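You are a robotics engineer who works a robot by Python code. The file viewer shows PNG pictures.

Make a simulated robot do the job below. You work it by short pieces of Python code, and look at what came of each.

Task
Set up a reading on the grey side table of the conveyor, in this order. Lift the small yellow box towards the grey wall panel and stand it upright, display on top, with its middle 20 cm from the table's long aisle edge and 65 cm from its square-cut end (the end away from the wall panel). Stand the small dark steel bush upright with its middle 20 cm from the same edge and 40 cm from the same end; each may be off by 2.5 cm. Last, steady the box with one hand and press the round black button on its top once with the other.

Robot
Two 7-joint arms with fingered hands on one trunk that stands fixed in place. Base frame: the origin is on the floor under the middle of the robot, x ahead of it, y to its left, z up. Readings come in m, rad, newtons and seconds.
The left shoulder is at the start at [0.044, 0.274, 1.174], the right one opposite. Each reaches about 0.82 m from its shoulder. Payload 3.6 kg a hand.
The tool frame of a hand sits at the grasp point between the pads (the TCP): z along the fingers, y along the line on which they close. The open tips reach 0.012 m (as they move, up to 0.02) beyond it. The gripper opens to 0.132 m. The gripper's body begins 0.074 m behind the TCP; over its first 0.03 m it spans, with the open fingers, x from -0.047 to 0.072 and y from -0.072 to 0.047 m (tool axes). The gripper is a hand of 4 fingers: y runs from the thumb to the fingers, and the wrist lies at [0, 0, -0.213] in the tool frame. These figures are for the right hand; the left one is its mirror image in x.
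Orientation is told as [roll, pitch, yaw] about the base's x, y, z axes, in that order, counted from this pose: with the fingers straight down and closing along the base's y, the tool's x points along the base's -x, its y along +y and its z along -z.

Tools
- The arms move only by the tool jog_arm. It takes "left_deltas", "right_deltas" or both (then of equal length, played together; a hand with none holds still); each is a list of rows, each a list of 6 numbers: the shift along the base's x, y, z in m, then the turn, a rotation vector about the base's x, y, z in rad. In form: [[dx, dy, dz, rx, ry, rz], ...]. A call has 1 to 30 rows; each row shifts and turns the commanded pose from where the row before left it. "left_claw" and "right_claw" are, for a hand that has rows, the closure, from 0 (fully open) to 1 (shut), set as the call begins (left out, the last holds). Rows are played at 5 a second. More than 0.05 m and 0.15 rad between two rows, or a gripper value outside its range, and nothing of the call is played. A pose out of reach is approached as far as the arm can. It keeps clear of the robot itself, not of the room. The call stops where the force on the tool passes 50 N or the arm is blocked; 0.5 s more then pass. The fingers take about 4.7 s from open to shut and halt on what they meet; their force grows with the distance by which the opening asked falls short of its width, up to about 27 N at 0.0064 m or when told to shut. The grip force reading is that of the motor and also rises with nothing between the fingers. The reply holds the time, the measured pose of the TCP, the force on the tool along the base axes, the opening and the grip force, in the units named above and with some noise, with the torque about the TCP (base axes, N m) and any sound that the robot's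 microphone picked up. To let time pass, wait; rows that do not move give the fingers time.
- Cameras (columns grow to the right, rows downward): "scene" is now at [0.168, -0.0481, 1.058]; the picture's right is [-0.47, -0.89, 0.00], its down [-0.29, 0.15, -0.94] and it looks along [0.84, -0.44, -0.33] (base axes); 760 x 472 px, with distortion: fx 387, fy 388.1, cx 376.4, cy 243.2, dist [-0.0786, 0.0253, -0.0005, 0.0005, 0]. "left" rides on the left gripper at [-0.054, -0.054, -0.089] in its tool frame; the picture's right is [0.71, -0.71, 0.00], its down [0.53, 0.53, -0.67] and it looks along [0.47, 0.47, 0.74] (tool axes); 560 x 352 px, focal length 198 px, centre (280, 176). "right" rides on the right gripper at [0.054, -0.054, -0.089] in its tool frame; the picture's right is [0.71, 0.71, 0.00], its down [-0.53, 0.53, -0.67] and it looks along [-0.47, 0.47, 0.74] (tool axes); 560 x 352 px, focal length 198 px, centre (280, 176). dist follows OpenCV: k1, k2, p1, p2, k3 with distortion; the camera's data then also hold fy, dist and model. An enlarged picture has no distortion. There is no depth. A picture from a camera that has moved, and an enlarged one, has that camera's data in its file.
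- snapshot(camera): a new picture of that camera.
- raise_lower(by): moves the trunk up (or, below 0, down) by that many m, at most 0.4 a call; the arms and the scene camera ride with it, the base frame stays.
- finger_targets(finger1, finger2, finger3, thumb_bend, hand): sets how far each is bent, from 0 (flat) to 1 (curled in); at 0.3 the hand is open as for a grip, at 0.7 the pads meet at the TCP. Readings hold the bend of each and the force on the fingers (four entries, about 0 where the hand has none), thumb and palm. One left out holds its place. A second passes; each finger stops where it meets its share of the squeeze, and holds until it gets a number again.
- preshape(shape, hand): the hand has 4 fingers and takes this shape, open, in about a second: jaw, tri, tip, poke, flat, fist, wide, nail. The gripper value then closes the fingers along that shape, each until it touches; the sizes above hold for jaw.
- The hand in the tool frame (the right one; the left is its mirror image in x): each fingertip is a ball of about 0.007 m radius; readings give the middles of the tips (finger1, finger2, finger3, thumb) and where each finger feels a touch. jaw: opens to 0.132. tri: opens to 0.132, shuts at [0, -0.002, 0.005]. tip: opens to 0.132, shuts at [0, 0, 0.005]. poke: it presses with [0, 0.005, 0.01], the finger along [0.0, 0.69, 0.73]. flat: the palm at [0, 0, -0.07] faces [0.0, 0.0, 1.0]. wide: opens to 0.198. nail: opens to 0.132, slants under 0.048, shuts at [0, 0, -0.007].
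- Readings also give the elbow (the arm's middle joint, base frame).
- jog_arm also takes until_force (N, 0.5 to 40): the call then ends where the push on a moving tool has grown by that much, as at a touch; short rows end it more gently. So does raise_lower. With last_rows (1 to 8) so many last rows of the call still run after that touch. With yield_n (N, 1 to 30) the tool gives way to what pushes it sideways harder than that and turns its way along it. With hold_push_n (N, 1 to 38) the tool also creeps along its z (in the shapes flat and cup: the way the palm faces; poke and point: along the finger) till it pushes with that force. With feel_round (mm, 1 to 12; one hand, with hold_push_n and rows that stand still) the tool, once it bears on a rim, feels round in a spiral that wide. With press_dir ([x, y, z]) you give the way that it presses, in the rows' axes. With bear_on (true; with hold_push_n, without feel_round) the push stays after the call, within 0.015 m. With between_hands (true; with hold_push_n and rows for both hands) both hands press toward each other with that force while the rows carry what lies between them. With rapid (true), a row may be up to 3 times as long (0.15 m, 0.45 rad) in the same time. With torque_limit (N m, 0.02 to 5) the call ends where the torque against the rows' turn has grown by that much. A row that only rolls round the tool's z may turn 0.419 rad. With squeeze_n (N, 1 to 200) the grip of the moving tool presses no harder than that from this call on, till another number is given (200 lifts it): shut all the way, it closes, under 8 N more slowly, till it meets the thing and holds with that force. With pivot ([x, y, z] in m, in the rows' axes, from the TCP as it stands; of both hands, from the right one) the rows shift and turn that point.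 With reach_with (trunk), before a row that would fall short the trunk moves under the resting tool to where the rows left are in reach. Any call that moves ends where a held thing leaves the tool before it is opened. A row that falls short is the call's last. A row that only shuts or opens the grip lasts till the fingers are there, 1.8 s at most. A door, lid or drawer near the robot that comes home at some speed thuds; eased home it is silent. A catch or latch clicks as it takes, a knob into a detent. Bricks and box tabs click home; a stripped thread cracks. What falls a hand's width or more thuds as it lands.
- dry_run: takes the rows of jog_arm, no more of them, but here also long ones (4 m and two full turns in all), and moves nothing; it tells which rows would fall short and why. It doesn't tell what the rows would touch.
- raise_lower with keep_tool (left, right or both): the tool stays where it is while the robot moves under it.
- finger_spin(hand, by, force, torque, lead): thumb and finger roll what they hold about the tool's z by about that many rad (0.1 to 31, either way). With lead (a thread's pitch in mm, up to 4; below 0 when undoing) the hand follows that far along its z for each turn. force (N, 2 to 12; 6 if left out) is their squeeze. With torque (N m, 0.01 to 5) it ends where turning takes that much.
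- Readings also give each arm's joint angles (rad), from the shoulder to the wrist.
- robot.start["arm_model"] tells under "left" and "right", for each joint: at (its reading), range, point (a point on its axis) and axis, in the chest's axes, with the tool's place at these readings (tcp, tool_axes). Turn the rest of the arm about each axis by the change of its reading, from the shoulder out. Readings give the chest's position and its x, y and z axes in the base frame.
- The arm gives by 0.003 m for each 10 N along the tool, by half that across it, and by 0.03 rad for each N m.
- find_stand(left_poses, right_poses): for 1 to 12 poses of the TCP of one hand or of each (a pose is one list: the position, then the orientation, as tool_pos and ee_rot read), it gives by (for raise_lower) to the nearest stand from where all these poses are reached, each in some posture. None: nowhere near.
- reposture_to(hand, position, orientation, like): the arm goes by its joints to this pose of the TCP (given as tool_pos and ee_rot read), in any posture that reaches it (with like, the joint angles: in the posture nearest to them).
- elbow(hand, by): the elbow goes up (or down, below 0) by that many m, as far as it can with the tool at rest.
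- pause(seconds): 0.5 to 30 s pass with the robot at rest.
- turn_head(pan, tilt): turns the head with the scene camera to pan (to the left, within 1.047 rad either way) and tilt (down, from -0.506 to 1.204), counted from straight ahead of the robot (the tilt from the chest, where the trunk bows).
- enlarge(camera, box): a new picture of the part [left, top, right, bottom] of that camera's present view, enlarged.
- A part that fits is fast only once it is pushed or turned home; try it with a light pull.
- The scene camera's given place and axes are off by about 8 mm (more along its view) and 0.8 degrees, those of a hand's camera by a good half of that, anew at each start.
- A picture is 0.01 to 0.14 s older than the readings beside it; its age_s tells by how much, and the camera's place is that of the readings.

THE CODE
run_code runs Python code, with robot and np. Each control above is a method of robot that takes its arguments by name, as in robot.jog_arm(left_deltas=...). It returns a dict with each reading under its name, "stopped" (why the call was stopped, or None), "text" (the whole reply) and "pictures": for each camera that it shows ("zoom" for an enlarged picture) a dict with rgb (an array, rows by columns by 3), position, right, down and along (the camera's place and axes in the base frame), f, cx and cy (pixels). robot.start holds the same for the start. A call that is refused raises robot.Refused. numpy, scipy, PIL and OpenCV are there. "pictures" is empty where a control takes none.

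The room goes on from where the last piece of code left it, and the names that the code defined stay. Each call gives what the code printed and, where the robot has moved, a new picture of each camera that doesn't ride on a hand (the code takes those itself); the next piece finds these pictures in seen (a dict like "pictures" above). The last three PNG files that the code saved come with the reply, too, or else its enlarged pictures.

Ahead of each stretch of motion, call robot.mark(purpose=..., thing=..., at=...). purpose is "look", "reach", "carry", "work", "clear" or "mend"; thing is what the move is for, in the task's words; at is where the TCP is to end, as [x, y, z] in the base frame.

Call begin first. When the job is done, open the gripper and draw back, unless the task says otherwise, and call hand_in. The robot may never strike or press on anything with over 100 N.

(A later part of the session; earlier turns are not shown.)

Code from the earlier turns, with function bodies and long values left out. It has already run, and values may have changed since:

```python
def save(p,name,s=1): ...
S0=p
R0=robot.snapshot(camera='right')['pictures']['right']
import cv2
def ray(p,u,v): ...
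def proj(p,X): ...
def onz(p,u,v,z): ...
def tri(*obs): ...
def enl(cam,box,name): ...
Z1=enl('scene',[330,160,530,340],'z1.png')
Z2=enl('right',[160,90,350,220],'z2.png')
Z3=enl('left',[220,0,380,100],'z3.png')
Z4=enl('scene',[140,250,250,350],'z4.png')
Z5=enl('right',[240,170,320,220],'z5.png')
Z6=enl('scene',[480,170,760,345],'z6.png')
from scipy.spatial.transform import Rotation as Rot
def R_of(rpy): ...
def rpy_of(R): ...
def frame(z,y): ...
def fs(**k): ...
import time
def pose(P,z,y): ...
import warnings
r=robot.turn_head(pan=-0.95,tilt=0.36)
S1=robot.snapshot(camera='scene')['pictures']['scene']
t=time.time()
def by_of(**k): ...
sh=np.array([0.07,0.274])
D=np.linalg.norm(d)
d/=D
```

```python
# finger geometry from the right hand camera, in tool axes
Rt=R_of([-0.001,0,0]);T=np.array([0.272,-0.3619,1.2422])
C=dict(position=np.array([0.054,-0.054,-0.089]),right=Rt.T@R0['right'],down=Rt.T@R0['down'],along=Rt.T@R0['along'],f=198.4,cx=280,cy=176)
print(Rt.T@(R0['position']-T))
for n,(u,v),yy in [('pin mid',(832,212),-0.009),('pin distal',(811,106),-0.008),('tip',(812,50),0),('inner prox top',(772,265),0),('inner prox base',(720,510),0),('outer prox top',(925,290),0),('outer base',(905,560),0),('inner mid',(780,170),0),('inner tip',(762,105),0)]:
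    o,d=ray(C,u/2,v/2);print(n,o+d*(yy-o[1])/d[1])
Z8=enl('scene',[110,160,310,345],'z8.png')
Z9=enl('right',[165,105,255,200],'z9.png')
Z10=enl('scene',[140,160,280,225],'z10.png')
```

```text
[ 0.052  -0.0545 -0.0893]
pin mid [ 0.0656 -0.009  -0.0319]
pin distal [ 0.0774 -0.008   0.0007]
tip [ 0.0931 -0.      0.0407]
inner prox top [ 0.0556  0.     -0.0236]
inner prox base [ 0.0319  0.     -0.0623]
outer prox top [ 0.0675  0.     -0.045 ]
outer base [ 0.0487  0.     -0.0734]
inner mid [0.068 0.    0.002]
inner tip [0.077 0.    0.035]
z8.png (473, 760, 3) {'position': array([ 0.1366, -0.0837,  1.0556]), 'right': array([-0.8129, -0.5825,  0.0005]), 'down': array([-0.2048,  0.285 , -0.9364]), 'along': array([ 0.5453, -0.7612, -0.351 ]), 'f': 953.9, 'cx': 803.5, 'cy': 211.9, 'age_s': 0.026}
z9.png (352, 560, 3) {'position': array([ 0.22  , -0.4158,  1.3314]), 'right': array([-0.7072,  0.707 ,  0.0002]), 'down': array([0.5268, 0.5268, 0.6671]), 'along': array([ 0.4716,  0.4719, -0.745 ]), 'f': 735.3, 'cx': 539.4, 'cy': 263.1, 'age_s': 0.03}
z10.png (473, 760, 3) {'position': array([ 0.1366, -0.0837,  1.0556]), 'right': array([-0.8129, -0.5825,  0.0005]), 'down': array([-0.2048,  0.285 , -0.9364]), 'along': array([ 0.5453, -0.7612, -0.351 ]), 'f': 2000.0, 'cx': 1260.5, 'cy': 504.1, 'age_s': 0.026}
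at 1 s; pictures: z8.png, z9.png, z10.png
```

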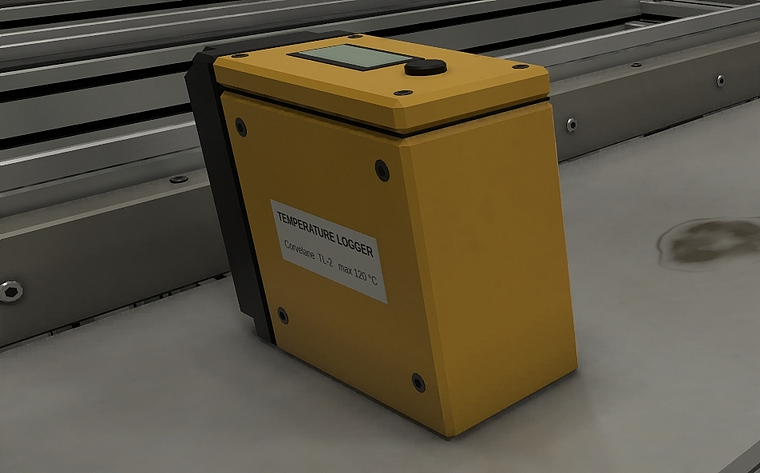

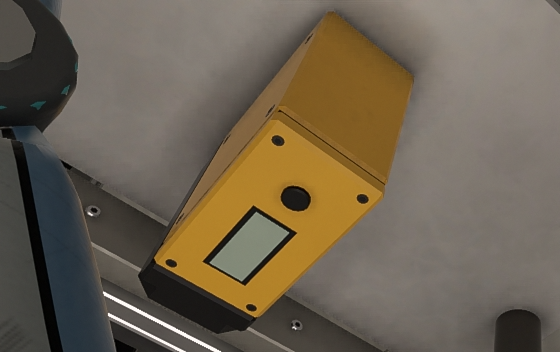

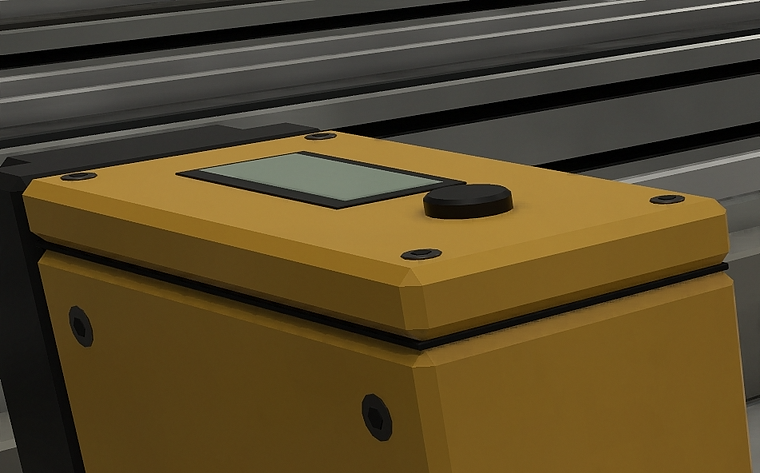

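```python
from scipy.optimize import least_squares
def corr(p,e):
    q=dict(p);Rc=np.c_[p['right'],p['down'],p['along']]
    q['position']=np.array(p['position'])+Rc@e[:3]
    R2=Rc@Rot.from_rotvec(e[3:]).as_matrix()
    q['right'],q['down'],q['along']=R2.T
    return q
views={'S0':(S0,'s'),'S1':(S1,'s'),'Z1':(Z1,'s'),'Z2':(Z2,'r'),'Z3':(Z3,'l'),'Z4':(Z4,'s'),'Z5':(Z5,'r'),'Z6':(Z6,'s'),'Z8':(Z8,'s'),'Z9':(Z9,'r'),'Z10':(Z10,'s'),'R0':(R0,'r')}
obs={'nl':[('Z1',405,104),('Z2',219.5,185.5),('Z9',362.7,198.7),('Z10',421,253.5)],
'nr':[('Z1',515,89),('Z2',157.5,143.5),('Z9',278.3,140.7),('Z10',667,199)],
'fl':[('Z1',250,54),('Z2',137.5,265),('Z9',251.3,307.3),('Z10',78.5,176.5)],
'fr':[('Z1',345,44),('Z2',79,232.5),('Z9',171.5,263),('Z10',320,135.5)],
'btn':[('Z1',422,78),('Z9',295.5,199),('Z10',468,194)],
's1':[('Z1',371.5,177),('Z8',382,170.5)],'s2':[('Z1',363,387.5),('Z8',418.5,382.5)],'s3':[('Z1',240.5,119.5),('Z8',241,127.5)],'s4':[('Z1',241,297),('Z8',283.3,315.5)],
'ts':[('S0',229.3,463.8),('Z2',454.5,185),('Z3',268,142)],
'ts2':[('Z6',563.5,284),('S1',462.3,234.3)],
'ts3':[('Z5',128.5,229)],
'corner':[('Z2',499,183),('Z3',263,249)],
'bush':[('Z4',339,112),('Z5',238.5,263)]}
init={'nl':[.4927,-.298,.966],'nr':[.493,-.358,.966],'fl':[.627,-.298,.966],'fr':[.627,-.358,.966],'btn':[.52,-.328,.97],'s1':[.5,-.29,.93],'s2':[.5,-.29,.83],'s3':[.62,-.29,.93],'s4':[.62,-.29,.83],'ts':[.405,-.045,.807],'ts2':[.42,-.76,.807],'ts3':[.715,-.045,.807],'corner':[.366,0,.807],'bush':[.6265,-.04,.88]}
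aisle=[('S0',330,470),('S0',733,277),('Z6',688,289),('Z6',292,471),('Z2',320,3),('R0',176,1),('Z3',500,0),('S1',492,230.5),('S1',183,471)]
endl=[('S0',172.5,470),('Z4',240,200),('Z4',243,470),('Z5',140,288),('Z5',555,2),('Z3',48,0)]
def solve(extra=None):
    names=list(obs)
    def unpack(x):
        E={'s':x[0:6],'r':x[6:12],'l':x[12:18]};P={n:x[20+3*i:23+3*i] for i,n in enumerate(names)}
        return E,x[18],x[19],P
    def res(x):
        E,zt,yaw,P=unpack(x);V={k:corr(p,E[c]) for k,(p,c) in views.items()};r=[]
        for n in names:
            for k,u,v in obs[n]: r+=list((proj(V[k],P[n])-[u,v])/max(1.0,V[k]['f']*0.0018))
        for c,s in (('s',1),('r',.6),('l',.6)): r+=list(E[c][:3]/(np.array([.005,.005,.008])*s))+list(E[c][3:]/(.009*s))
        for n in ('ts','ts2','ts3','corner'): r.append((P[n][2]-zt)/.0005)
        for n in ('nr','fl','fr'): r.append((P[n][2]-P['nl'][2])/.0003)
        r+=list((P['s1']-P['s2'])[:2]/.0003)+list((P['s3']-P['s4'])[:2]/.0003)+[(P['s1'][2]-P['s3'][2])/.0003,(P['s2'][2]-P['s4'][2])/.0003]
        a=P['fl']-P['nl'];a=a/np.linalg.norm(a);nn=np.array([-a[1],a[0],0])
        r+=[(P['s1']-P['s3'])@nn/.0003,((P['s1']-P['nl'])@nn-.010)/.002,(P['nr']-P['nl'])@a/.0003]+list((P['fr']-P['fl']-P['nr']+P['nl'])/.0003)
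        ex=np.array([np.cos(yaw),np.sin(yaw),0]);ey=np.array([-ex[1],ex[0],0])
        for k,u,v in aisle: r.append((onz(V[k],u,v,zt)-P['corner'])@ex/.002)
        for k,u,v in endl: r.append((onz(V[k],u,v,zt)-P['corner'])@ey/.002)
        if extra: r+=extra(V,P,zt)
        return np.array(r)
    x0=np.r_[np.zeros(18),.807,0,np.concatenate([init[n] for n in names])]
    s=least_squares(res,x0,loss='soft_l1',f_scale=2);print('cost',s.cost,len(s.fun),np.abs(s.fun).max())
    return unpack(s.x)
E,zt,yawT,P=solve()
print(E,zt,yawT)
for n in P: print(n,P[n])
V={k:corr(p,E[c]) for k,(p,c) in views.items()}
zb=P['nl'][2]
print('top outline',[onz(V['Z9'],u,v,zb-0.003) for u,v in [(274,118),(383,194),(256,317),(154,259),(139,273),(148,296),(216,333),(245,329)]])
print('bottom',[onz(V['Z8'],u,v,zt) for u,v in [(449,440),(577,371),(272,344),(258,336)]],[onz(V['Z9'],u,v,zt) for u,v in [(332,11),(414,77)]])
print('bush base',[onz(V['Z4'],u,v,zt) for u,v in [(293,398),(484,356),(390,411)]],[onz(V['Z4'],u,v,P['bush'][2]-.002) for u,v in [(232,133),(444,97)]])
```

```text
cost 8.738653051913563 126 1.6307356943304967
{'s': array([-0.004 ,  0.0025, -0.0047, -0.006 ,  0.0027,  0.0088]), 'r': array([0.0008, 0.0029, 0.0028, 0.002 , 0.0022, 0.0038]), 'l': array([ 0.0001, -0.0016, -0.0033,  0.0032,  0.001 , -0.001 ])} 0.8033610245159444 0.004703296335109066
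nl [ 0.4935 -0.2949  0.9621]
nr [ 0.4937 -0.355   0.9621]
fl [ 0.6276 -0.2944  0.9621]
fr [ 0.6278 -0.3545  0.9621]
btn [ 0.5212 -0.325   0.965 ]
s1 [ 0.5012 -0.2845  0.9298]
s2 [ 0.5012 -0.2845  0.8278]
s3 [ 0.6193 -0.2841  0.9298]
s4 [ 0.6193 -0.2841  0.8278]
ts [ 0.407  -0.0414  0.8035]
ts2 [ 0.4096 -0.7458  0.8034]
ts3 [ 0.7183 -0.0388  0.8034]
corner [ 0.3667 -0.002   0.8032]
bush [ 0.6291 -0.0345  0.877 ]
top outline [array([ 0.4843, -0.3644,  0.9591]), array([ 0.4839, -0.2871,  0.9591]), array([ 0.6374, -0.2857,  0.9591]), array([ 0.6358, -0.3637,  0.9591]), array([ 0.6552, -0.3651,  0.9591]), array([ 0.6719, -0.3507,  0.9591]), array([ 0.6732, -0.2978,  0.9591]), array([ 0.6543, -0.2848,  0.9591])]
bottom [array([ 0.484 , -0.2843,  0.8034]), array([ 0.4825, -0.36  ,  0.8034]), array([ 0.6421, -0.2848,  0.8034]), array([ 0.6578, -0.2851,  0.8034])] [array([ 0.4853, -0.3622,  0.8034]), array([ 0.4847, -0.2862,  0.8034])]
bush base [array([ 0.6243, -0.0121,  0.8034]), array([ 0.6221, -0.0577,  0.8034]), array([ 0.6059, -0.0336,  0.8034])] [array([ 0.6325, -0.0106,  0.875 ]), array([ 0.6309, -0.0589,  0.875 ])]
at 1 s; pictures: none, as the robot has not moved
```

```python
AM=robot.start['arm_model'];CH=np.array(robot.start['chest position']);CA=np.array(robot.start['chest axes']).T
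def fk(h,q,pts=False):
    m=AM[h];R=np.eye(3);t=np.zeros(3);J=[]
    for i in range(7):
        a=np.array(m['axis'][i]);a=a/np.linalg.norm(a);p=np.array(m['point'][i])
        J.append(CH+CA@(R@p+t))
        Ri=Rot.from_rotvec(a*(q[i]-m['at'][i])).as_matrix()
        t=t+R@(p-Ri@p);R=R@Ri
    Pp=CH+CA@(R@np.array(m['tcp'])+t);Rr=CA@R@np.array(m['tool_axes']).T
    return (Pp,Rr,np.array(J)) if pts else (Pp,Rr)
print(fk('right',AM['right']['at']))
def ik(h,Pd,Rd,q0,w=0.01,wm=0.0):
    lo,hi=np.array(AM[h]['range']).T;mid=(lo+hi)/2
    def f(q):
        p,R=fk(h,q);return np.r_[(p-Pd)*10,Rot.from_matrix(R@Rd.T).as_rotvec()*3,w*(q-q0),wm*((q-mid)/(hi-lo)*2)**3]
    s=least_squares(f,np.clip(q0,lo+.03,hi-.03),bounds=(lo+.02,hi-.02),max_nfev=60)
    return s.x,np.linalg.norm(s.fun[:6])
def handR(az,tilt,roll,h='right'):
    # tool z at azimuth az, tilted down by tilt; roll 0: hand camera on top
    z=np.array([np.cos(tilt)*np.cos(az),np.cos(tilt)*np.sin(az),-np.sin(tilt)]);up=np.array([np.sin(tilt)*np.cos(az),np.sin(tilt)*np.sin(az),np.cos(tilt)])
    c=np.array([1 if h=='right' else -1,-1,0])/2**.5;zt_=np.array([0,0,1.])
    A=np.c_[c,np.cross(zt_,c),zt_];B=np.c_[up,np.cross(z,up),z]
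    return Rot.from_rotvec(z*roll).as_matrix()@B@A.T
qR=np.array([0.333, 2.517, 0.155, 1.888, -0.525, 1.676, 1.979])
rng=np.random.default_rng(0);lo,hi=np.array(AM['right']['range']).T
for roll in (0,1,2,-1):
    Rd=handR(0,np.radians(12),roll*np.pi/2);out=[]
    for k in range(10):
        q,e=ik('right',np.array([0.42,-0.325,0.91]),Rd,qR if k==0 else rng.uniform(lo,hi),w=0.002,wm=0.05)
        if e<0.01 and not any(np.abs(q-o).max()<0.4 for o in out): out.append(q);print(roll,k,np.round(q,2),'elbow',np.round(fk('right',q,True)[2][3],3))
```

```text
(array([ 0.2712, -0.3619,  1.2426]), array([[-0.9999, -0.    ,  0.0001],
       [ 0.    ,  1.    , -0.0001],
       [-0.0001, -0.0001, -0.9999]]))
0 1 [ 0.11  1.23 -0.81  2.42  2.52  1.09  0.86] elbow [ 0.068 -0.567  1.021]
0 3 [-0.29 -0.1   0.15  2.4  -2.78  0.77 -1.14] elbow [-0.044 -0.253  0.84 ]
0 4 [-0.31  0.04  0.07  2.39  0.24 -0.72  2.22] elbow [-0.053 -0.295  0.841]
0 7 [ 0.29  1.31 -1.03  2.43 -0.65 -1.18 -2.15] elbow [ 0.097 -0.573  1.05 ]
1 0 [-0.29 -0.1   0.15  2.4  -2.78  0.77  0.43] elbow [-0.044 -0.253  0.84 ]
1 1 [-0.22  0.78 -0.32  2.4  -0.42 -0.8  -1.3 ] elbow [-0.02  -0.495  0.919]
2 0 [-0.21  0.82 -0.35  2.4  -0.45 -0.82  0.33] elbow [-0.014 -0.504  0.927]
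2 1 [ 0.    1.14 -0.67  2.41 -0.6  -1.02  0.75] elbow [ 0.045 -0.558  0.997]
-1 0 [-0.3   0.46 -0.13  2.4  -0.16 -0.7   1.34] elbow [-0.05  -0.415  0.871]
-1 1 [-0.3  -0.02  0.11  2.39 -2.84  0.74 -2.59] elbow [-0.05  -0.277  0.84 ]
-1 6 [ 0.11  1.23 -0.81  2.42  2.51  1.09 -0.71] elbow [ 0.068 -0.567  1.021]
at 1 s; pictures: none, as the robot has not moved
```

```python
def P6(Pp,R): return [float(a) for a in Pp]+[float(a) for a in rpy_of(R)]
tb=np.radians(12)
for roll in (-1,1):
  Rb=handR(0,tb,roll*np.pi/2)
  q1,e=ik('right',np.array([0.41,-0.3245,0.93]),Rb,np.array([-0.1,0.95,-0.5,2.41,-0.5,-0.9,2.05 if roll==-1 else -1.1]));print(roll,q1,e,rpy_of(Rb))
  for s in np.linspace(0,1,11):
    p,R,J=fk('right',qR+(q1-qR)*s,True);print(round(s,1),np.round(p,3),np.round(R[:,2],2),'elbow',np.round(J[3],2),'wrist',np.round(J[5],2))
  q=q1
  for Pp in ([0.513,-0.3245,0.89],[0.51,-0.5,0.93],[0.508,-0.651,0.93],[0.508,-0.651,0.89],[0.43,-0.651,0.91],[0.508,-0.651,1.0],[0.508,-0.4,1.0],[0.508,-0.22,1.0],[0.508,-0.22,0.89]):
    q,e=ik('right',np.array(Pp),Rb,q);print(Pp,np.round(q,2),round(e,4),np.round(fk('right',q,True)[2][3],2),by_of(right_poses=[P6(Pp,Rb)]))
for tl in (75,70,65,60):
    print(tl,by_of(right_poses=[P6([0.629,-0.0345,0.85],handR(0.39,np.radians(tl),0))]),by_of(right_poses=[P6([0.629,-0.0345,0.92],handR(0.39,np.radians(tl),0))]),by_of(right_poses=[P6([0.569,-0.401,0.85],handR(0,np.radians(tl),0))]))
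for y in (-0.15,-0.2,-0.23,-0.26,-0.3):
    az=np.arctan2(y-0.274,0.52-0.044);o=[]
    for da in (0,-0.3,-0.6):
        hz=np.array([np.cos(az+da),np.sin(az+da),0]);o.append(by_of(left_poses=[pose([0.52,y,0.98],hz*0.69+np.array([0,0,-0.73]),[0,0,-1])]))
    print('poke',y,o)
```

```text
-1 [-0.1529  0.9998 -0.4347  2.4824 -0.4768 -0.9475  2.0655] 7.981168018397877e-06 [ 1.2788  0.7638 -1.7758]
0.0 [ 0.271 -0.362  1.242] [-0.  0. -1.] elbow [ 0.   -0.46  1.4 ] wrist [ 0.27 -0.36  1.46]
0.1 [ 0.315 -0.349  1.195] [ 0.09  0.24 -0.97] elbow [ 0.02 -0.5   1.37] wrist [ 0.3 -0.4  1.4]
0.2 [ 0.352 -0.331  1.155] [ 0.19  0.45 -0.87] elbow [ 0.04 -0.53  1.34] wrist [ 0.31 -0.43  1.34]
0.3 [ 0.383 -0.313  1.123] [ 0.3   0.62 -0.72] elbow [ 0.05 -0.56  1.29] wrist [ 0.32 -0.45  1.28]
0.4 [ 0.409 -0.298  1.098] [ 0.42  0.73 -0.54] elbow [ 0.06 -0.58  1.25] wrist [ 0.32 -0.45  1.21]
0.5 [ 0.429 -0.289  1.076] [ 0.56  0.75 -0.36] elbow [ 0.06 -0.59  1.2 ] wrist [ 0.31 -0.45  1.15]
0.6 [ 0.444 -0.288  1.054] [ 0.69  0.69 -0.21] elbow [ 0.06 -0.59  1.15] wrist [ 0.3  -0.44  1.1 ]
0.7 [ 0.451 -0.294  1.03 ] [ 0.82  0.57 -0.1 ] elbow [ 0.05 -0.59  1.1 ] wrist [ 0.28 -0.41  1.05]
0.8 [ 0.448 -0.304  1.001] [ 0.92  0.39 -0.07] elbow [ 0.04 -0.58  1.05] wrist [ 0.25 -0.39  1.02]
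0.9 [ 0.435 -0.316  0.968] [ 0.98  0.19 -0.1 ] elbow [ 0.02 -0.56  1.01] wrist [ 0.23 -0.36  0.99]
1.0 [ 0.41  -0.324  0.93 ] [ 0.98 -0.   -0.21] elbow [ 0.01 -0.54  0.96] wrist [ 0.2  -0.32  0.97]
[0.513, -0.3245, 0.89] [ 0.13  0.87 -0.52  2.1  -0.42 -0.81  2.05] 0.0 [ 0.08 -0.51  0.94] 0.0
[0.51, -0.5, 0.93] [-0.11  1.22 -0.16  1.92 -0.25 -0.35  2.23] 0.0001 [ 0.03 -0.57  1.03] 0.0
[0.508, -0.651, 0.93] [-0.12  1.26 -0.04  1.43 -0.21  0.16  2.25] 0.0001 [ 0.03 -0.58  1.05] 0.0
[0.508, -0.651, 0.89] [-0.07  1.15 -0.06  1.34 -0.25  0.21  2.18] 0.0 [ 0.03 -0.57  1.01] -0.1
[0.43, -0.651, 0.91] [-0.43  1.15  0.21  1.58 -0.23  0.21  2.18] 0.0 [-0.04 -0.57  1.03] 0.0
[0.508, -0.651, 1.0] [-0.21  1.46  0.03  1.53 -0.11  0.1   2.35] 0.0 [ 0.02 -0.59  1.11] 0.0
[0.508, -0.4, 1.0] [ 0.1   1.29 -0.29  2.25 -0.05 -0.78  2.13] 0.0001 [ 0.07 -0.58  1.05] 0.0
[0.508, -0.22, 1.0] [ 0.49  0.75 -0.67  2.34 -0.25 -1.35  1.87] 0.0001 [ 0.19 -0.47  0.94] 0.0
[0.508, -0.22, 0.89] [ 0.32  0.7  -0.8   2.12 -0.55 -1.1   2.06] 0.0 [ 0.14 -0.46  0.91] 0.0
1 [-0.1544  0.9973 -0.4323  2.4824 -0.4754 -0.946  -1.0795] 8.037654870716529e-06 [-1.2788 -0.7638  1.3658]
0.0 [ 0.271 -0.362  1.242] [-0.  0. -1.] elbow [ 0.   -0.46  1.4 ] wrist [ 0.27 -0.36  1.46]
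0.1 [ 0.315 -0.349  1.195] [ 0.09  0.24 -0.97] elbow [ 0.02 -0.5   1.37] wrist [ 0.3 -0.4  1.4]
0.2 [ 0.352 -0.331  1.155] [ 0.19  0.46 -0.87] elbow [ 0.04 -0.53  1.34] wrist [ 0.31 -0.43  1.34]
0.3 [ 0.383 -0.313  1.123] [ 0.3   0.62 -0.72] elbow [ 0.05 -0.56  1.29] wrist [ 0.32 -0.45  1.28]
0.4 [ 0.409 -0.298  1.098] [ 0.42  0.73 -0.54] elbow [ 0.06 -0.58  1.25] wrist [ 0.32 -0.45  1.21]
0.5 [ 0.429 -0.289  1.076] [ 0.55  0.75 -0.36] elbow [ 0.06 -0.59  1.2 ] wrist [ 0.31 -0.45  1.15]
0.6 [ 0.444 -0.288  1.055] [ 0.69  0.69 -0.21] elbow [ 0.06 -0.59  1.15] wrist [ 0.3  -0.44  1.1 ]
0.7 [ 0.451 -0.294  1.03 ] [ 0.82  0.57 -0.1 ] elbow [ 0.05 -0.59  1.1 ] wrist [ 0.28 -0.41  1.05]
0.8 [ 0.448 -0.304  1.002] [ 0.92  0.39 -0.06] elbow [ 0.04 -0.58  1.05] wrist [ 0.25 -0.39  1.02]
0.9 [ 0.435 -0.316  0.968] [ 0.98  0.19 -0.1 ] elbow [ 0.02 -0.56  1.01] wrist [ 0.23 -0.36  0.99]
1.0 [ 0.41  -0.324  0.93 ] [ 0.98 -0.   -0.21] elbow [ 0.01 -0.54  0.96] wrist [ 0.2  -0.32  0.97]
[0.513, -0.3245, 0.89] [ 0.12  0.87 -0.51  2.1  -0.42 -0.81 -1.09] 0.0 [ 0.08 -0.51  0.93] 0.0
[0.51, -0.5, 0.93] [-0.11  1.22 -0.16  1.92 -0.24 -0.35 -0.91] 0.0001 [ 0.03 -0.57  1.03] 0.0
[0.508, -0.651, 0.93] [-0.12  1.26 -0.04  1.43 -0.2   0.16 -0.9 ] 0.0001 [ 0.03 -0.58  1.05] 0.0
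[0.508, -0.651, 0.89] [-0.07  1.15 -0.06  1.34 -0.25  0.21 -0.97] 0.0 [ 0.03 -0.57  1.01] -0.1
[0.43, -0.651, 0.91] [-0.43  1.15  0.21  1.58 -0.22  0.21 -0.97] 0.0 [-0.04 -0.57  1.03] 0.0
[0.508, -0.651, 1.0] [-0.21  1.46  0.03  1.53 -0.11  0.1  -0.79] 0.0 [ 0.02 -0.59  1.11] 0.0
[0.508, -0.4, 1.0] [ 0.1   1.29 -0.29  2.25 -0.05 -0.78 -1.01] 0.0001 [ 0.07 -0.58  1.05] 0.0
[0.508, -0.22, 1.0] [ 0.49  0.75 -0.67  2.34 -0.25 -1.35 -1.27] 0.0001 [ 0.19 -0.47  0.94] 0.0
[0.508, -0.22, 0.89] [ 0.32  0.7  -0.8   2.12 -0.55 -1.1  -1.08] 0.0 [ 0.14 -0.46  0.91] 0.0
75 None None -0.1
70 -0.1 -0.1 -0.1
65 -0.1 -0.1 0.0
60 -0.1 -0.1 0.0
poke -0.15 [-0.1, -0.1, -0.1]
poke -0.2 [-0.1, -0.1, -0.1]
poke -0.23 [-0.1, -0.1, -0.1]
poke -0.26 [None, None, None]
poke -0.3 [None, None, None]
at 1 s; pictures: scene
```

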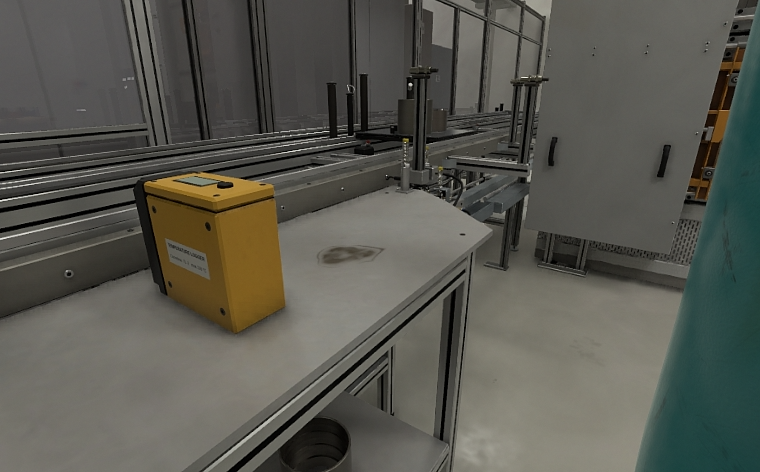

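```python
def boxdist(X,lo_,hi_): return np.linalg.norm(np.maximum(0,np.maximum(np.array(lo_)-X,X-np.array(hi_))),axis=-1)
Blo,Bhi=[0.483,-0.365,0.80],[0.673,-0.284,0.967]
def tips(r,z): return np.array([[r,0,z],[0,r,z],[-r,0,z],[0,-r,z]])
for Pp,az,tl in (([0.40,-0.36,0.98],0.25,15),([0.405,-0.35,0.96],0.15,14),([0.39,-0.35,1.0],0.4,18),([0.41,-0.36,0.95],0.0,12)):
    Rd=handR(az,np.radians(tl),-np.pi/2)
    q1,e=ik('right',np.array(Pp),Rd,np.array([-0.1,1.2,-0.4,2.41,-0.5,-0.7,2.05]))
    dm=[]
    for s in np.linspace(0,1,21):
        p,R=fk('right',qR+(q1-qR)*s);dm.append(boxdist(p+tips(0.105,-0.019)@R.T,Blo,Bhi).min())
    print(Pp,az,np.round(q1,2),round(e,4),'min clearance',round(min(dm),3),by_of(right_poses=[P6(Pp,Rd)]))
# bush postures
for roll in (0,1,2,-1):
  q=np.array([-0.1,1.26,-0.1,1.6,-0.8,-0.5,2.0])
  for tl,Pp,az in ((40,[0.45,-0.4,1.0],0.1),(65,[0.6,-0.05,0.93],0.39),(65,[0.629,-0.0345,0.85],0.39),(65,[0.569,-0.401,0.85],0)):
    q,e=ik('right',np.array(Pp),handR(az,np.radians(tl),roll*np.pi/2),q,wm=0.02);print(roll,np.round(q,2),round(e,4),np.round(fk('right',q,True)[2][3],2))
```

```text
[0.4, -0.36, 0.98] 0.25 [-0.45  1.41  0.01  2.48 -0.22 -0.52  2.26] 0.0001 min clearance 0.052 0.0
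[0.405, -0.35, 0.96] 0.15 [-0.34  1.04 -0.06  2.49 -0.03 -0.66  1.78] 0.0105 min clearance 0.056 0.0
[0.39, -0.35, 1.0] 0.4 [-0.64  1.53  0.26  2.47 -0.05 -0.32  2.22] 0.0002 min clearance 0.059 0.0
[0.41, -0.36, 0.95] 0.0 [-0.23  1.15 -0.3   2.49 -0.4  -0.88  2.17] 0.0 min clearance 0.054 0.0
0 [ 0.17  0.82  0.28  2.33  0.82 -1.54  2.7 ] 0.0004 [ 0.1  -0.51  0.94]
0 [ 1.04  0.11 -0.39  1.3   0.45 -1.69  2.67] 0.0002 [ 0.32 -0.25  1.  ]
0 [ 1.03  0.02 -0.4   0.99  0.37 -1.41  2.59] 0.0001 [ 0.31 -0.23  0.99]
0 [ 0.55  0.48  0.08  1.55  0.44 -1.65  2.43] 0.0001 [ 0.22 -0.41  0.92]
1 [-0.59  2.05  0.35  2.28 -2.45  0.54  2.19] 0.001 [ 0.08 -0.56  1.27]
1 [-1.13  2.55  1.14  2.   -1.62  0.54  1.63] 2.1103 [ 0.21 -0.47  1.29]
1 [-1.13  2.55  1.03  2.02 -1.72  0.43  1.7 ] 2.7106 [ 0.21 -0.47  1.29]
1 [-1.13  2.55  0.61  1.71 -1.49  0.34  1.59] 0.7626 [ 0.21 -0.48  1.28]
2 [-0.39  2.32  0.01  2.29  0.28 -0.4   1.2 ] 0.0003 [ 0.1  -0.52  1.34]
2 [-1.13  2.55  1.14  2.    1.52 -0.54  0.06] 2.1105 [ 0.21 -0.47  1.29]
2 [-1.13  2.55  1.03  2.02  1.42 -0.43  0.13] 2.7108 [ 0.21 -0.47  1.29]
2 [-1.13  2.55  0.61  1.71  1.66 -0.34  0.02] 0.7628 [ 0.21 -0.48  1.28]
-1 [ 0.06  1.68 -0.11  2.32  0.89 -0.81  1.78] 0.0002 [ 0.06 -0.59  1.18]
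-1 [ 1.28  0.43 -0.96  1.32  0.98 -1.39  1.43] 0.0002 [ 0.35 -0.32  1.08]
-1 [ 1.26  0.3  -1.09  1.01  0.98 -1.16  1.34] 0.0 [ 0.34 -0.28  1.06]
-1 [ 0.82  1.12 -0.86  1.57  1.08 -1.12  1.4 ] 0.0003 [ 0.22 -0.53  1.07]
at 1 s; pictures: scene
```

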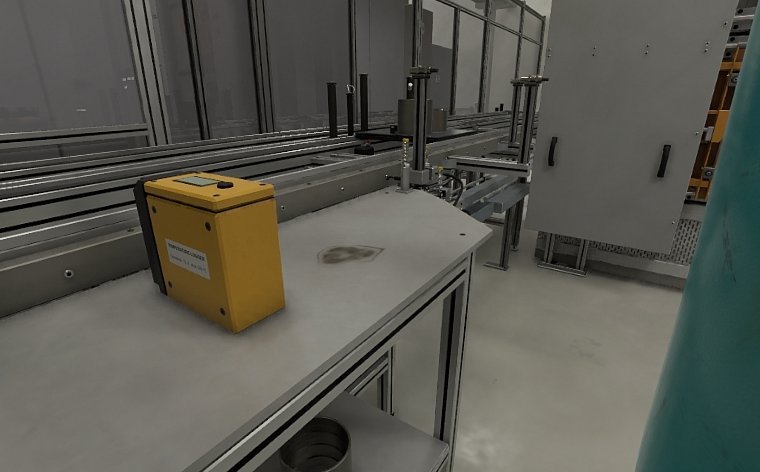

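```python
ST={}
def show(r,hs=('right',)):
    ST.update({k:v for k,v in r.items() if k not in('text','pictures')})
    print('t',r.get('time'),'stopped',r.get('stopped'),'chest',r.get('chest position'))
    for h in hs:
        print({k[len(h)+1:]:v for k,v in r.items() if k.startswith(h)})
    ex={k:v for k,v in r.items() if not k.startswith(('left','right','chest')) and k not in('text','pictures','time','stopped','head pan, tilt','trunk travel left (down, up)')}
    if ex: print(ex)
def snap(c,name=None,s=2):
    p=robot.snapshot(camera=c)['pictures'][c]
    if name: save(p,name,s)
    return p
Pp=np.array([0.415,-0.35,0.93]);Rd=handR(0.05,tb,-np.pi/2)
q1,e=ik('right',Pp,Rd,np.array([-0.1,1.2,-0.4,2.41,-0.5,-0.7,2.05]));print(q1,e)
print(min(boxdist(p+tips(0.105,-0.019)@R.T,Blo,Bhi).min() for p,R in [fk('right',qR+(q1-qR)*s) for s in np.linspace(0,1,21)]))
robot.mark(purpose='reach',thing='small yellow box',at=[0.513,-0.3245,0.89])
show(robot.preshape(shape='wide',hand='right'))
show(robot.reposture_to(hand='right',position=Pp.tolist(),orientation=rpy_of(Rd).tolist(),like=q1.tolist()))
R1=snap('right','r1.png')
```

```text
[-0.2174  1.1159 -0.3444  2.4334 -0.4513 -0.7959  2.1724] 8.051688915822057e-06
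0.04614167416426475
t 2.2 stopped None chest [0.007, 0.0007, 1.1432]
{'tool_pos': [0.2719, -0.3615, 1.242], 'ee_rot': [-0.001, 0.001, 0.0], 'wrist_force': [0.2, 1.2, -0.2], 'wrist_torque': [-0.02, -0.01, 0.02], 'opening': 0.1933, 'gripper_force': 0.0, 'shape': 'wide', 'bend': [0.0, 0.0, 0.0, 0.02], 'finger forces': [0.0, 0.0, 0.0, 0.0, 0.0, 0.0], 'fingertips': [[0.1023, 0.0002, -0.0154], [0.0006, 0.1018, -0.0164], [-0.1022, 0.0003, -0.0156], [-0.0005, -0.1023, -0.0161]], 'joint angles': [0.333, 2.517, 0.155, 1.888, -0.525, 1.676, 1.979], 'elbow': [0.0085, -0.4608, 1.4007]}
t 6.6 stopped None chest [0.0069, 0.0008, 1.143]
{'tool_pos': [0.4151, -0.3498, 0.9317], 'ee_rot': [1.278, 0.758, -1.726], 'wrist_force': [-0.2, -0.1, -0.2], 'wrist_torque': [0.0, 0.01, -0.05], 'opening': 0.1959, 'gripper_force': 0.1, 'shape': 'wide', 'bend': [0.0, 0.0, 0.0, 0.02], 'finger forces': [0.0, 0.0, 0.0, 0.1, 0.0, 0.0], 'fingertips': [[0.1037, -0.0001, -0.0169], [-0.0001, 0.1039, -0.0168], [-0.104, 0.0005, -0.0169], [0.0004, -0.1052, -0.0191]], 'joint angles': [-0.23, 1.079, -0.316, 2.44, -0.422, -0.791, 2.112], 'elbow': [-0.0071, -0.552, 0.9907]}
at 7 s; pictures: scene, r1.png
```

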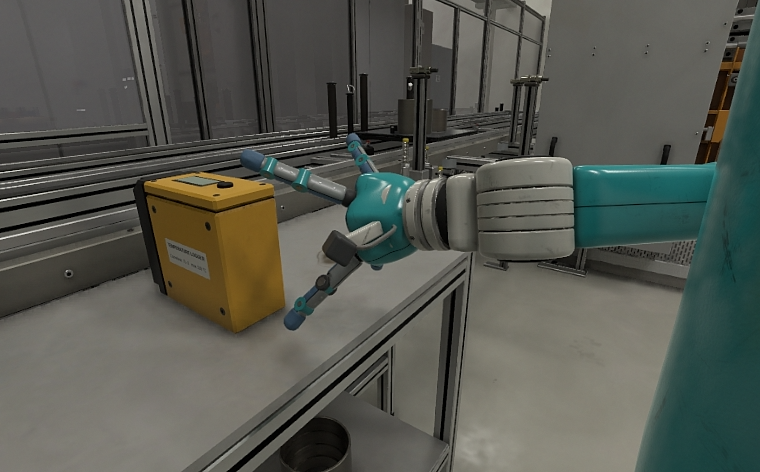

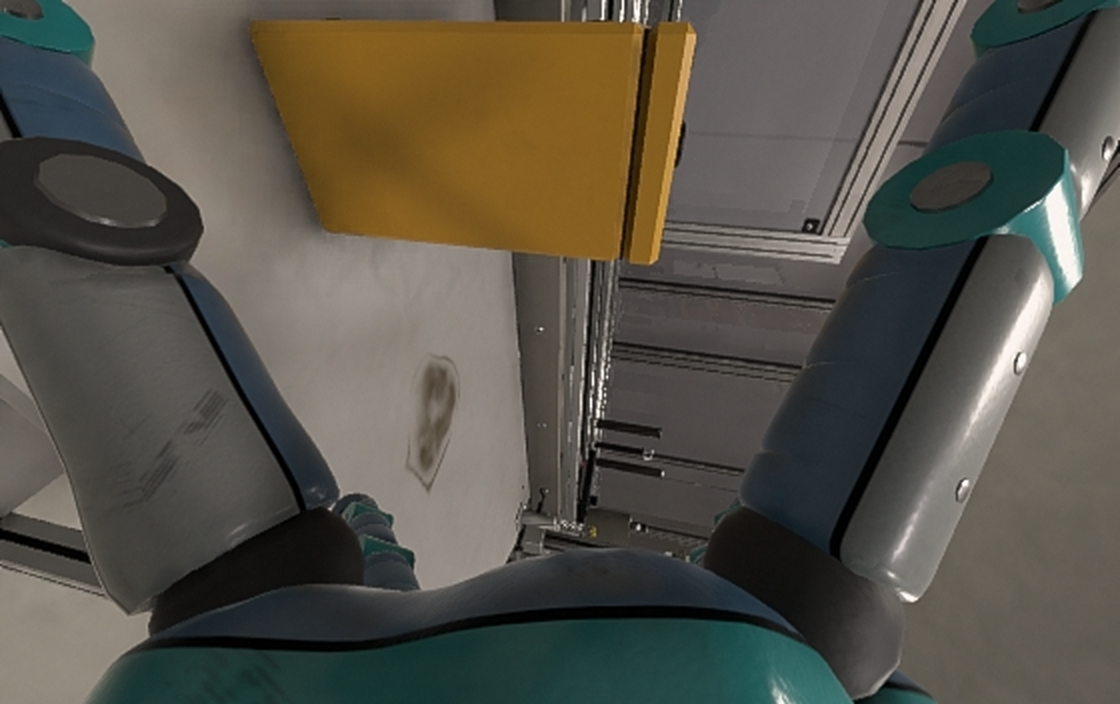

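```python
c=corr(R1,E['r']);print(c['position'])
for X in ([0.485,-0.2845,0.805],[0.483,-0.362,0.805],[0.485,-0.2845,0.959],[0.483,-0.362,0.959]): print(X,2*proj(c,X),2*proj(R1,X))
def onx(p,u,v,x):
    o,d=ray(p,u,v);return o+d*(x-o[0])/d[0]
print([onx(c,u/2,v/2,x) for u,v,x in [(250,21,.486),(325,231,.483),(693,23,.486),(657,263,.483)]])
def cur(h): return np.array(ST[h+'_tool_pos']),R_of(ST[h+'_ee_rot'])
from scipy.interpolate import PchipInterpolator
from scipy.spatial.transform import Slerp
def path(p0,Ra,wps,step=0.03,astep=0.1,n=None,ease=True):
    Ps=np.array([p0]+[w[0] for w in wps],float);Rs=Rot.from_matrix(np.array([Ra]+[w[1] for w in wps]))
    L=[max(np.linalg.norm(Ps[i+1]-Ps[i])/step,(Rs[i+1]*Rs[i].inv()).magnitude()/astep,1e-3) for i in range(len(wps))]
    s=np.r_[0,np.cumsum(L)];n=n or int(np.ceil(s[-1]*1.15))+1
    u=np.linspace(0,1,n+1)
    if ease: u=0.45*u+0.55*(3*u**2-2*u**3)
    u=np.clip(u*s[-1],0,s[-1]);PP=PchipInterpolator(s,Ps)(u);RR=Slerp(s,Rs)(u)
    return [np.r_[PP[i+1]-PP[i],(RR[i+1]*RR[i].inv()).as_rotvec()].tolist() for i in range(n)]
Rb=handR(0.003,tb,-np.pi/2)
p0,Ra=cur('right')
rows=path(p0,Ra,[([0.46,-0.3245,0.905],Rb),([0.515,-0.3245,0.89],Rb),([0.515,-0.33,0.94],Rb),([0.51,-0.651,0.94],Rb),([0.51,-0.651,0.885],Rb)],step=0.035)
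print(len(rows),robot.dry_run(right_deltas=rows)['text'])
```

```text
[ 0.3256 -0.2821  0.9497]
[0.485, -0.2845, 0.805] [261.1638  32.6103] [271.1263  44.4715]
[0.483, -0.362, 0.805] [332.3783 238.0783] [338.785  243.9966]
[0.485, -0.2845, 0.959] [696.6908  40.5559] [698.7006  55.7558]
[0.483, -0.362, 0.959] [655.2461 272.3115] [656.9355 279.767 ]
[array([ 0.486 , -0.2813,  0.8011]), array([ 0.483 , -0.3587,  0.8023]), array([ 0.486 , -0.2804,  0.9571]), array([ 0.483 , -0.3577,  0.959 ])]
19 every row is in reach
right fingertips at the last pose, as now bent (base frame): [[0.508, -0.578, 0.959], [0.509, -0.725, 0.958], [0.478, -0.725, 0.814], [0.476, -0.577, 0.815]]
at 7 s; pictures: scene
```

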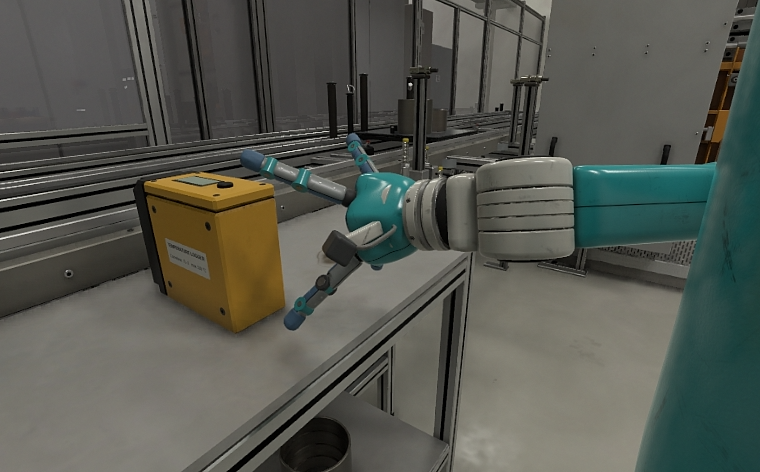

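```python
views['R1']=(R1,'r')
obs['ftl']=[('R1',320,18.5),('Z10',437,365),('Z8',413,144)];init['ftl']=[.483,-.286,.94]
obs['ftr']=[('R1',309,129),('Z10',733,278),('Z8',552,106),('Z1',539,130)];init['ftr']=[.483,-.36,.94]
obs['fbl']=[('R1',128,16.5),('Z8',455,434),('Z1',390,444)];init['fbl']=[.483,-.286,.806]
obs['fbr']=[('R1',163,115),('Z8',577,368),('Z1',512,406)];init['fbr']=[.483,-.36,.806]
E,zt,yawT,P=solve();print(E,zt,yawT)
for n in P: print(n,P[n])
Z11=enl('scene',[220,120,420,340],'z11.png')
p0,Ra=cur('right')
im=Z11['rgb'].copy()
for f in ST['right_fingertips']:
    X=p0+Ra@f;c=corr(Z11,E['s']);uv=proj(c,X);print(uv)
    cv2.circle(im,tuple(int(round(a*16)) for a in uv),int(16*0.007*c['f']/((X-c['position'])@c['along'])),(255,0,0),1,cv2.LINE_AA,4)
save({'rgb':im},'z11.png',2)
```

```text
cost 12.23459448600288 152 1.5781944141363056
{'s': array([-0.0061,  0.0038, -0.0048, -0.0055,  0.0032,  0.009 ]), 'r': array([0.0017, 0.0039, 0.0045, 0.0025, 0.0033, 0.0046]), 'l': array([-0.0006, -0.0012, -0.0021,  0.0024,  0.0001, -0.0015])} 0.8033414059279188 0.0045377713369608485
nl [ 0.4937 -0.2927  0.9613]
nr [ 0.4939 -0.3528  0.9613]
fl [ 0.6276 -0.2923  0.9614]
fr [ 0.6278 -0.3523  0.9613]
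btn [ 0.5213 -0.3228  0.9642]
s1 [ 0.5015 -0.2825  0.929 ]
s2 [ 0.5015 -0.2825  0.8273]
s3 [ 0.6194 -0.2821  0.929 ]
s4 [ 0.6194 -0.2821  0.8273]
ts [ 0.4067 -0.0395  0.8035]
ts2 [ 0.4091 -0.7415  0.8033]
ts3 [ 0.7174 -0.0372  0.8033]
corner [ 0.3666 -0.0002  0.8032]
bush [ 0.6289 -0.0327  0.8763]
ftl [ 0.4817 -0.2856  0.9428]
ftr [ 0.4822 -0.3585  0.9437]
fbl [ 0.4849 -0.2864  0.8046]
fbr [ 0.4848 -0.36    0.8037]
z11.png (473, 760, 3) {'position': array([ 0.1365, -0.0837,  1.0553]), 'right': array([-0.8129, -0.5824,  0.0005]), 'down': array([-0.2048,  0.285 , -0.9364]), 'along': array([ 0.5452, -0.7613, -0.3509]), 'f': 818.1, 'cx': 502.0, 'cy': 264.8, 'age_s': 0.035}
[228.529   84.6261]
[450.2141  46.5247]
[502.4283 306.4852]
[321.8269 429.4872]
at 7 s; pictures: z11.png
```

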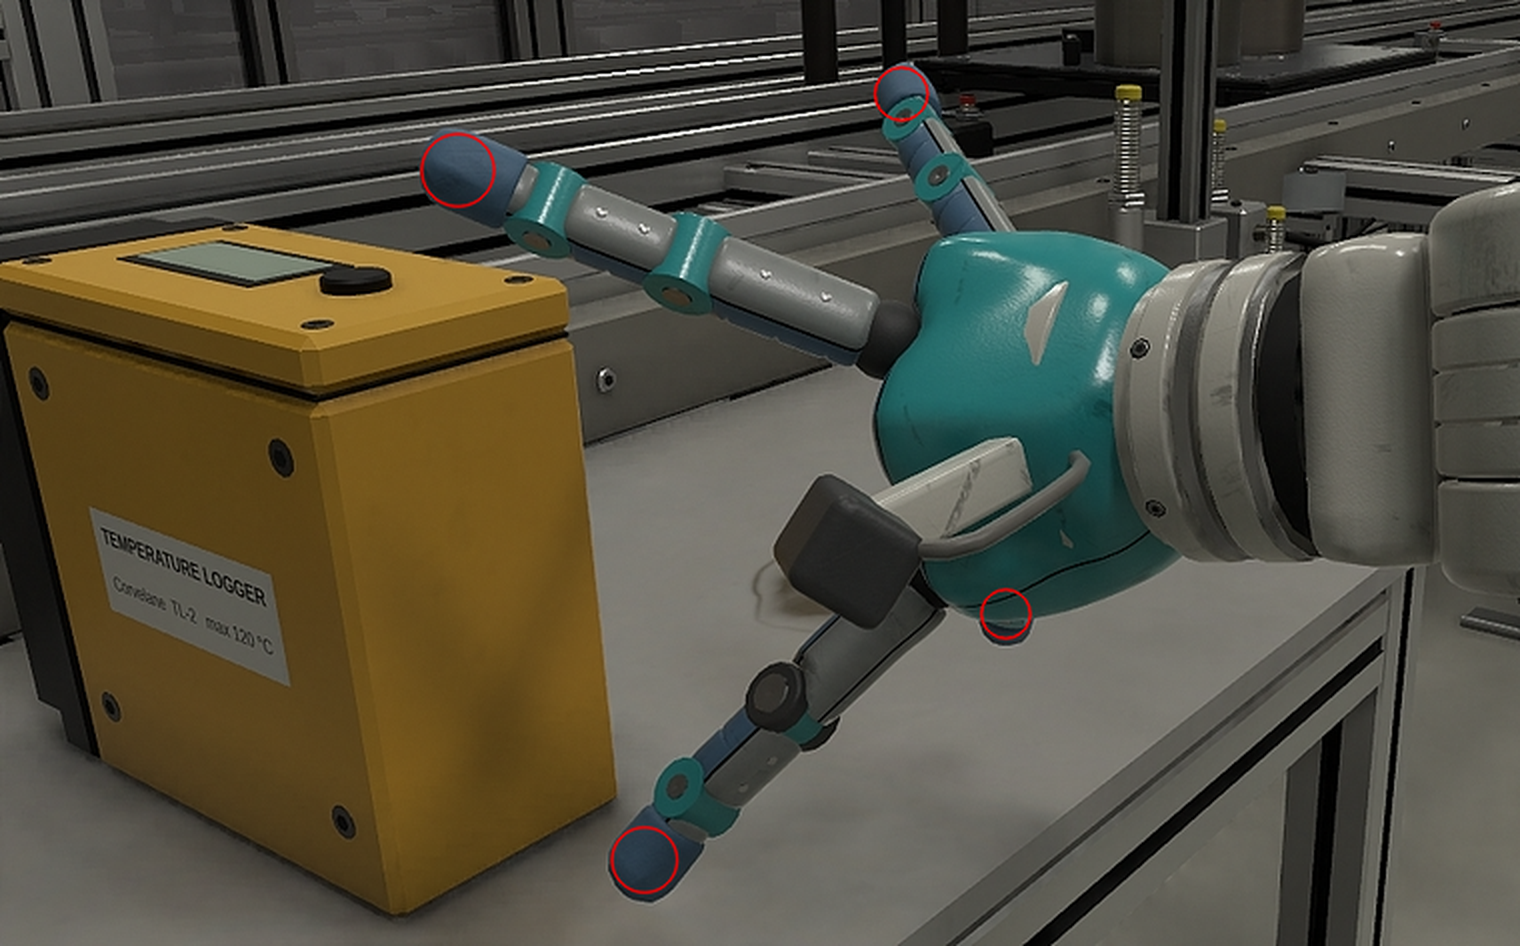

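```python
Rb=handR(0.003,np.radians(1),-np.pi/2)
G=np.array([0.507,-0.3225,0.885])
p0,Ra=cur('right')
rows=path(p0,Ra,[([0.465,-0.3235,0.897],Rb),(G,Rb),(G+[0,0,.05],Rb),([0.502,-0.651,0.935],Rb),([0.502,-0.651,0.878],Rb)],step=0.035)
tx=robot.dry_run(right_deltas=rows)['text'];print(tx)
if tx.startswith('every'):
    rows=path(p0,Ra,[([0.465,-0.3235,0.897],Rb),(G,Rb)],step=0.014,astep=0.05)
    show(robot.jog_arm(right_deltas=rows,right_claw=0.22))
    R2=snap('right','r2.png');Z12=enl('scene',[110,160,410,345],'z12.png')
```

```text
every row is in reach
right fingertips at the last pose, as now bent (base frame): [[0.486, -0.578, 0.951], [0.486, -0.725, 0.95], [0.484, -0.724, 0.803], [0.481, -0.576, 0.803]]
t 9.3 stopped None chest [0.007, 0.0007, 1.1431]
{'tool_pos': [0.5082, -0.3225, 0.8831], 'ee_rot': [1.543, 0.794, -1.584], 'wrist_force': [-1.2, 0.8, -0.3], 'wrist_torque': [0.02, 0.0, -0.01], 'opening': 0.1635, 'gripper_force': 0.0, 'shape': 'wide', 'bend': [0.17, 0.11, 0.17, 0.08], 'finger forces': [0.1, 0.0, 0.1, 0.1, 0.0, 0.0], 'fingertips': [[0.0862, -0.0004, -0.0039], [-0.0003, 0.0894, -0.0043], [-0.0866, -0.0008, -0.0041], [-0.0004, -0.0832, -0.001]], 'joint angles': [-0.016, 0.66, -0.398, 2.002, -0.831, -0.56, 2.19], 'elbow': [0.0438, -0.4623, 0.8907], "joints allow a turn about the tool's z of": [2.967, -6.283]}
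z12.png (473, 760, 3) {'position': array([ 0.1366, -0.0837,  1.0554]), 'right': array([-0.8129, -0.5824,  0.0005]), 'down': array([-0.2048,  0.285 , -0.9364]), 'along': array([ 0.5452, -0.7613, -0.351 ]), 'f': 946.0, 'cx': 677.4, 'cy': 212.2, 'age_s': 0.044}
at 10 s; pictures: scene, r2.png, z12.png
```

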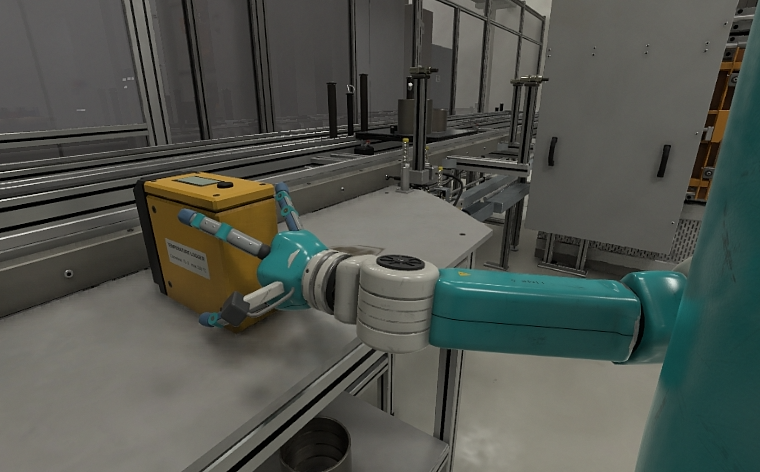

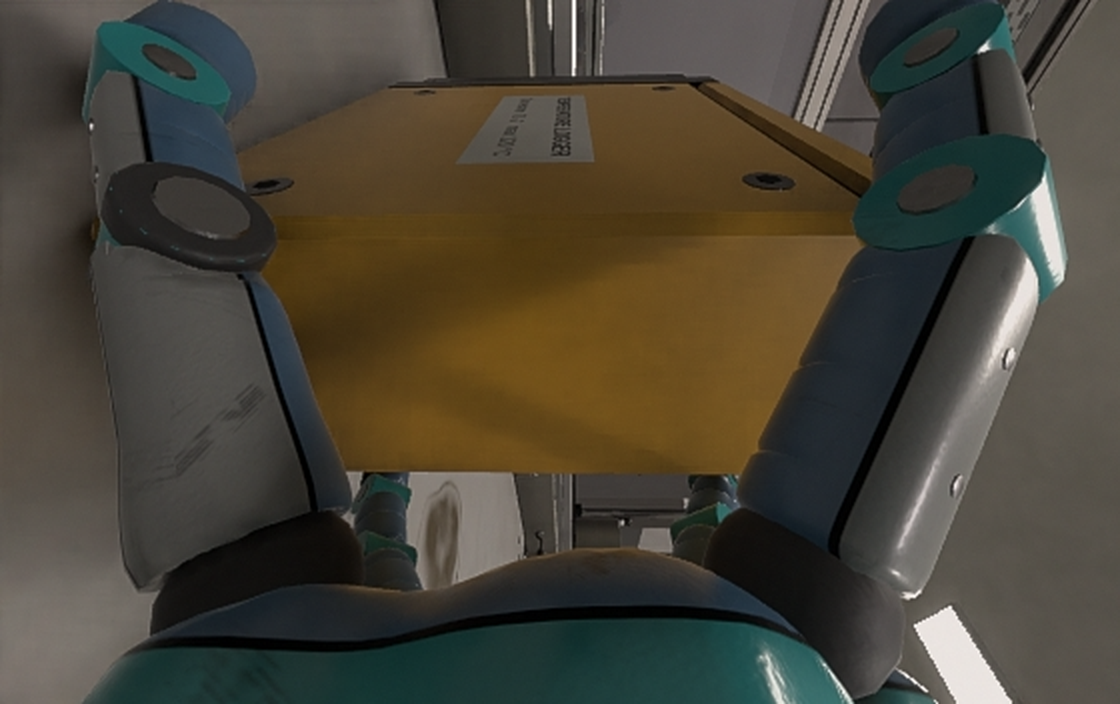

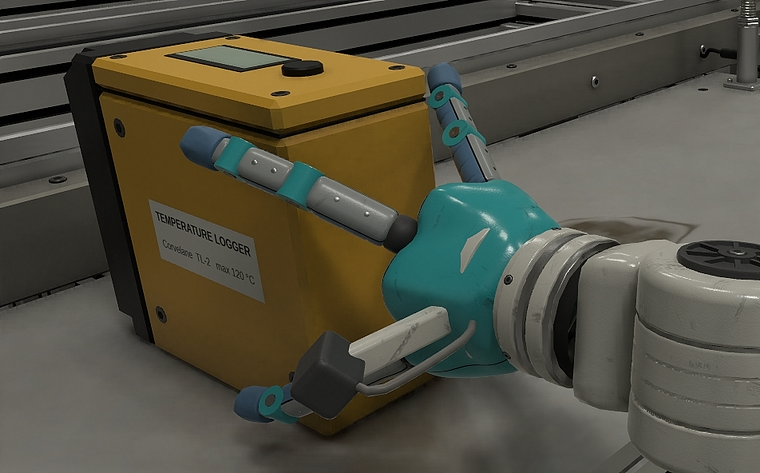

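```python
views['R2']=(R2,'r')
obs['s1'].append(('R2',384.3,90.7));obs['s2'].append(('R2',133.5,93));obs['s3'].append(('R2',331.3,44));obs['s4'].append(('R2',212.5,46))
E,zt,yawT,P=solve();print(E,zt,yawT)
for n in ('nl','nr','s1','s3','corner','bush','btn'): print(n,P[n])
c=corr(R2,E['r'])
a,b=onx(c,280,118.5,.4835),onx(c,280,236,.4835);print(a,b,(a+b)/2)
yc=(P['nl'][1]+P['nr'][1])/2
if abs(yc+0.3225)<0.004:
    dy=yc+0.3225
    show(robot.jog_arm(right_deltas=[[0,dy/2,0,0,0,0]]*2+[[0]*6]*8,right_claw=1.0))
    R3=snap('right','r3.png');Z13=enl('scene',[110,160,410,345],'z13.png')
```

```text
cost 15.293884944688042 160 1.8877913770463692
{'s': array([-0.0068,  0.0046, -0.004 , -0.006 ,  0.003 ,  0.0087]), 'r': array([0.0011, 0.0035, 0.0075, 0.0024, 0.0014, 0.0043]), 'l': array([-0.0019, -0.0021, -0.003 ,  0.0039, -0.0015, -0.0027])} 0.800101145574034 0.004633247529092869
nl [ 0.4951 -0.2928  0.9599]
nr [ 0.4952 -0.3528  0.9599]
s1 [ 0.5041 -0.2833  0.927 ]
s3 [ 0.6231 -0.2831  0.927 ]
corner [0.369  0.0004 0.7999]
bush [ 0.6318 -0.0323  0.874 ]
btn [ 0.5227 -0.3229  0.9629]
[ 0.4835 -0.2851  0.8851] [ 0.4835 -0.3568  0.8844] [ 0.4835 -0.321   0.8847]
t 14.9 stopped None chest [0.0066, 0.0007, 1.1431]
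{'tool_pos': [0.5061, -0.3247, 0.8844], 'ee_rot': [1.549, 0.789, -1.586], 'wrist_force': [-3.0, 0.1, 0.8], 'mean force': [-2.96, -1.22, 0.85], 'wrist_torque': [0.02, -0.08, -0.05], 'opening': 0.1193, 'gripper_force': 27.5, 'shape': 'wide', 'bend': [0.36, 0.36, 0.36, 0.34], 'finger forces': [34.4, 34.7, 31.9, 0.1, 31.3, 0.0], 'fingertips': [[0.0624, 0.0005, 0.0079], [0.0004, 0.0616, 0.0076], [-0.0629, -0.0005, 0.0066], [0.0002, -0.0631, 0.0063]], 'touch': [[0.0588, 0.0022, -0.0234], [0.0029, 0.0589, -0.023], [-0.0599, -0.0035, -0.0221], [-0.0031, -0.0585, -0.0213]], 'joint angles': [-0.017, 0.654, -0.398, 2.002, -0.841, -0.567, 2.187], 'elbow': [0.0386, -0.4675, 0.8943], "joints allow a turn about the tool's z of": [2.967, -6.283]}
z13.png (473, 760, 3) {'position': array([ 0.1362, -0.0838,  1.0554]), 'right': array([-0.8129, -0.5824,  0.0001]), 'down': array([-0.2044,  0.2851, -0.9364]), 'along': array([ 0.5453, -0.7613, -0.3508]), 'f': 946.0, 'cx': 677.4, 'cy': 212.2, 'age_s': 0.019}
at 15 s; pictures: scene, r3.png, z13.png
```

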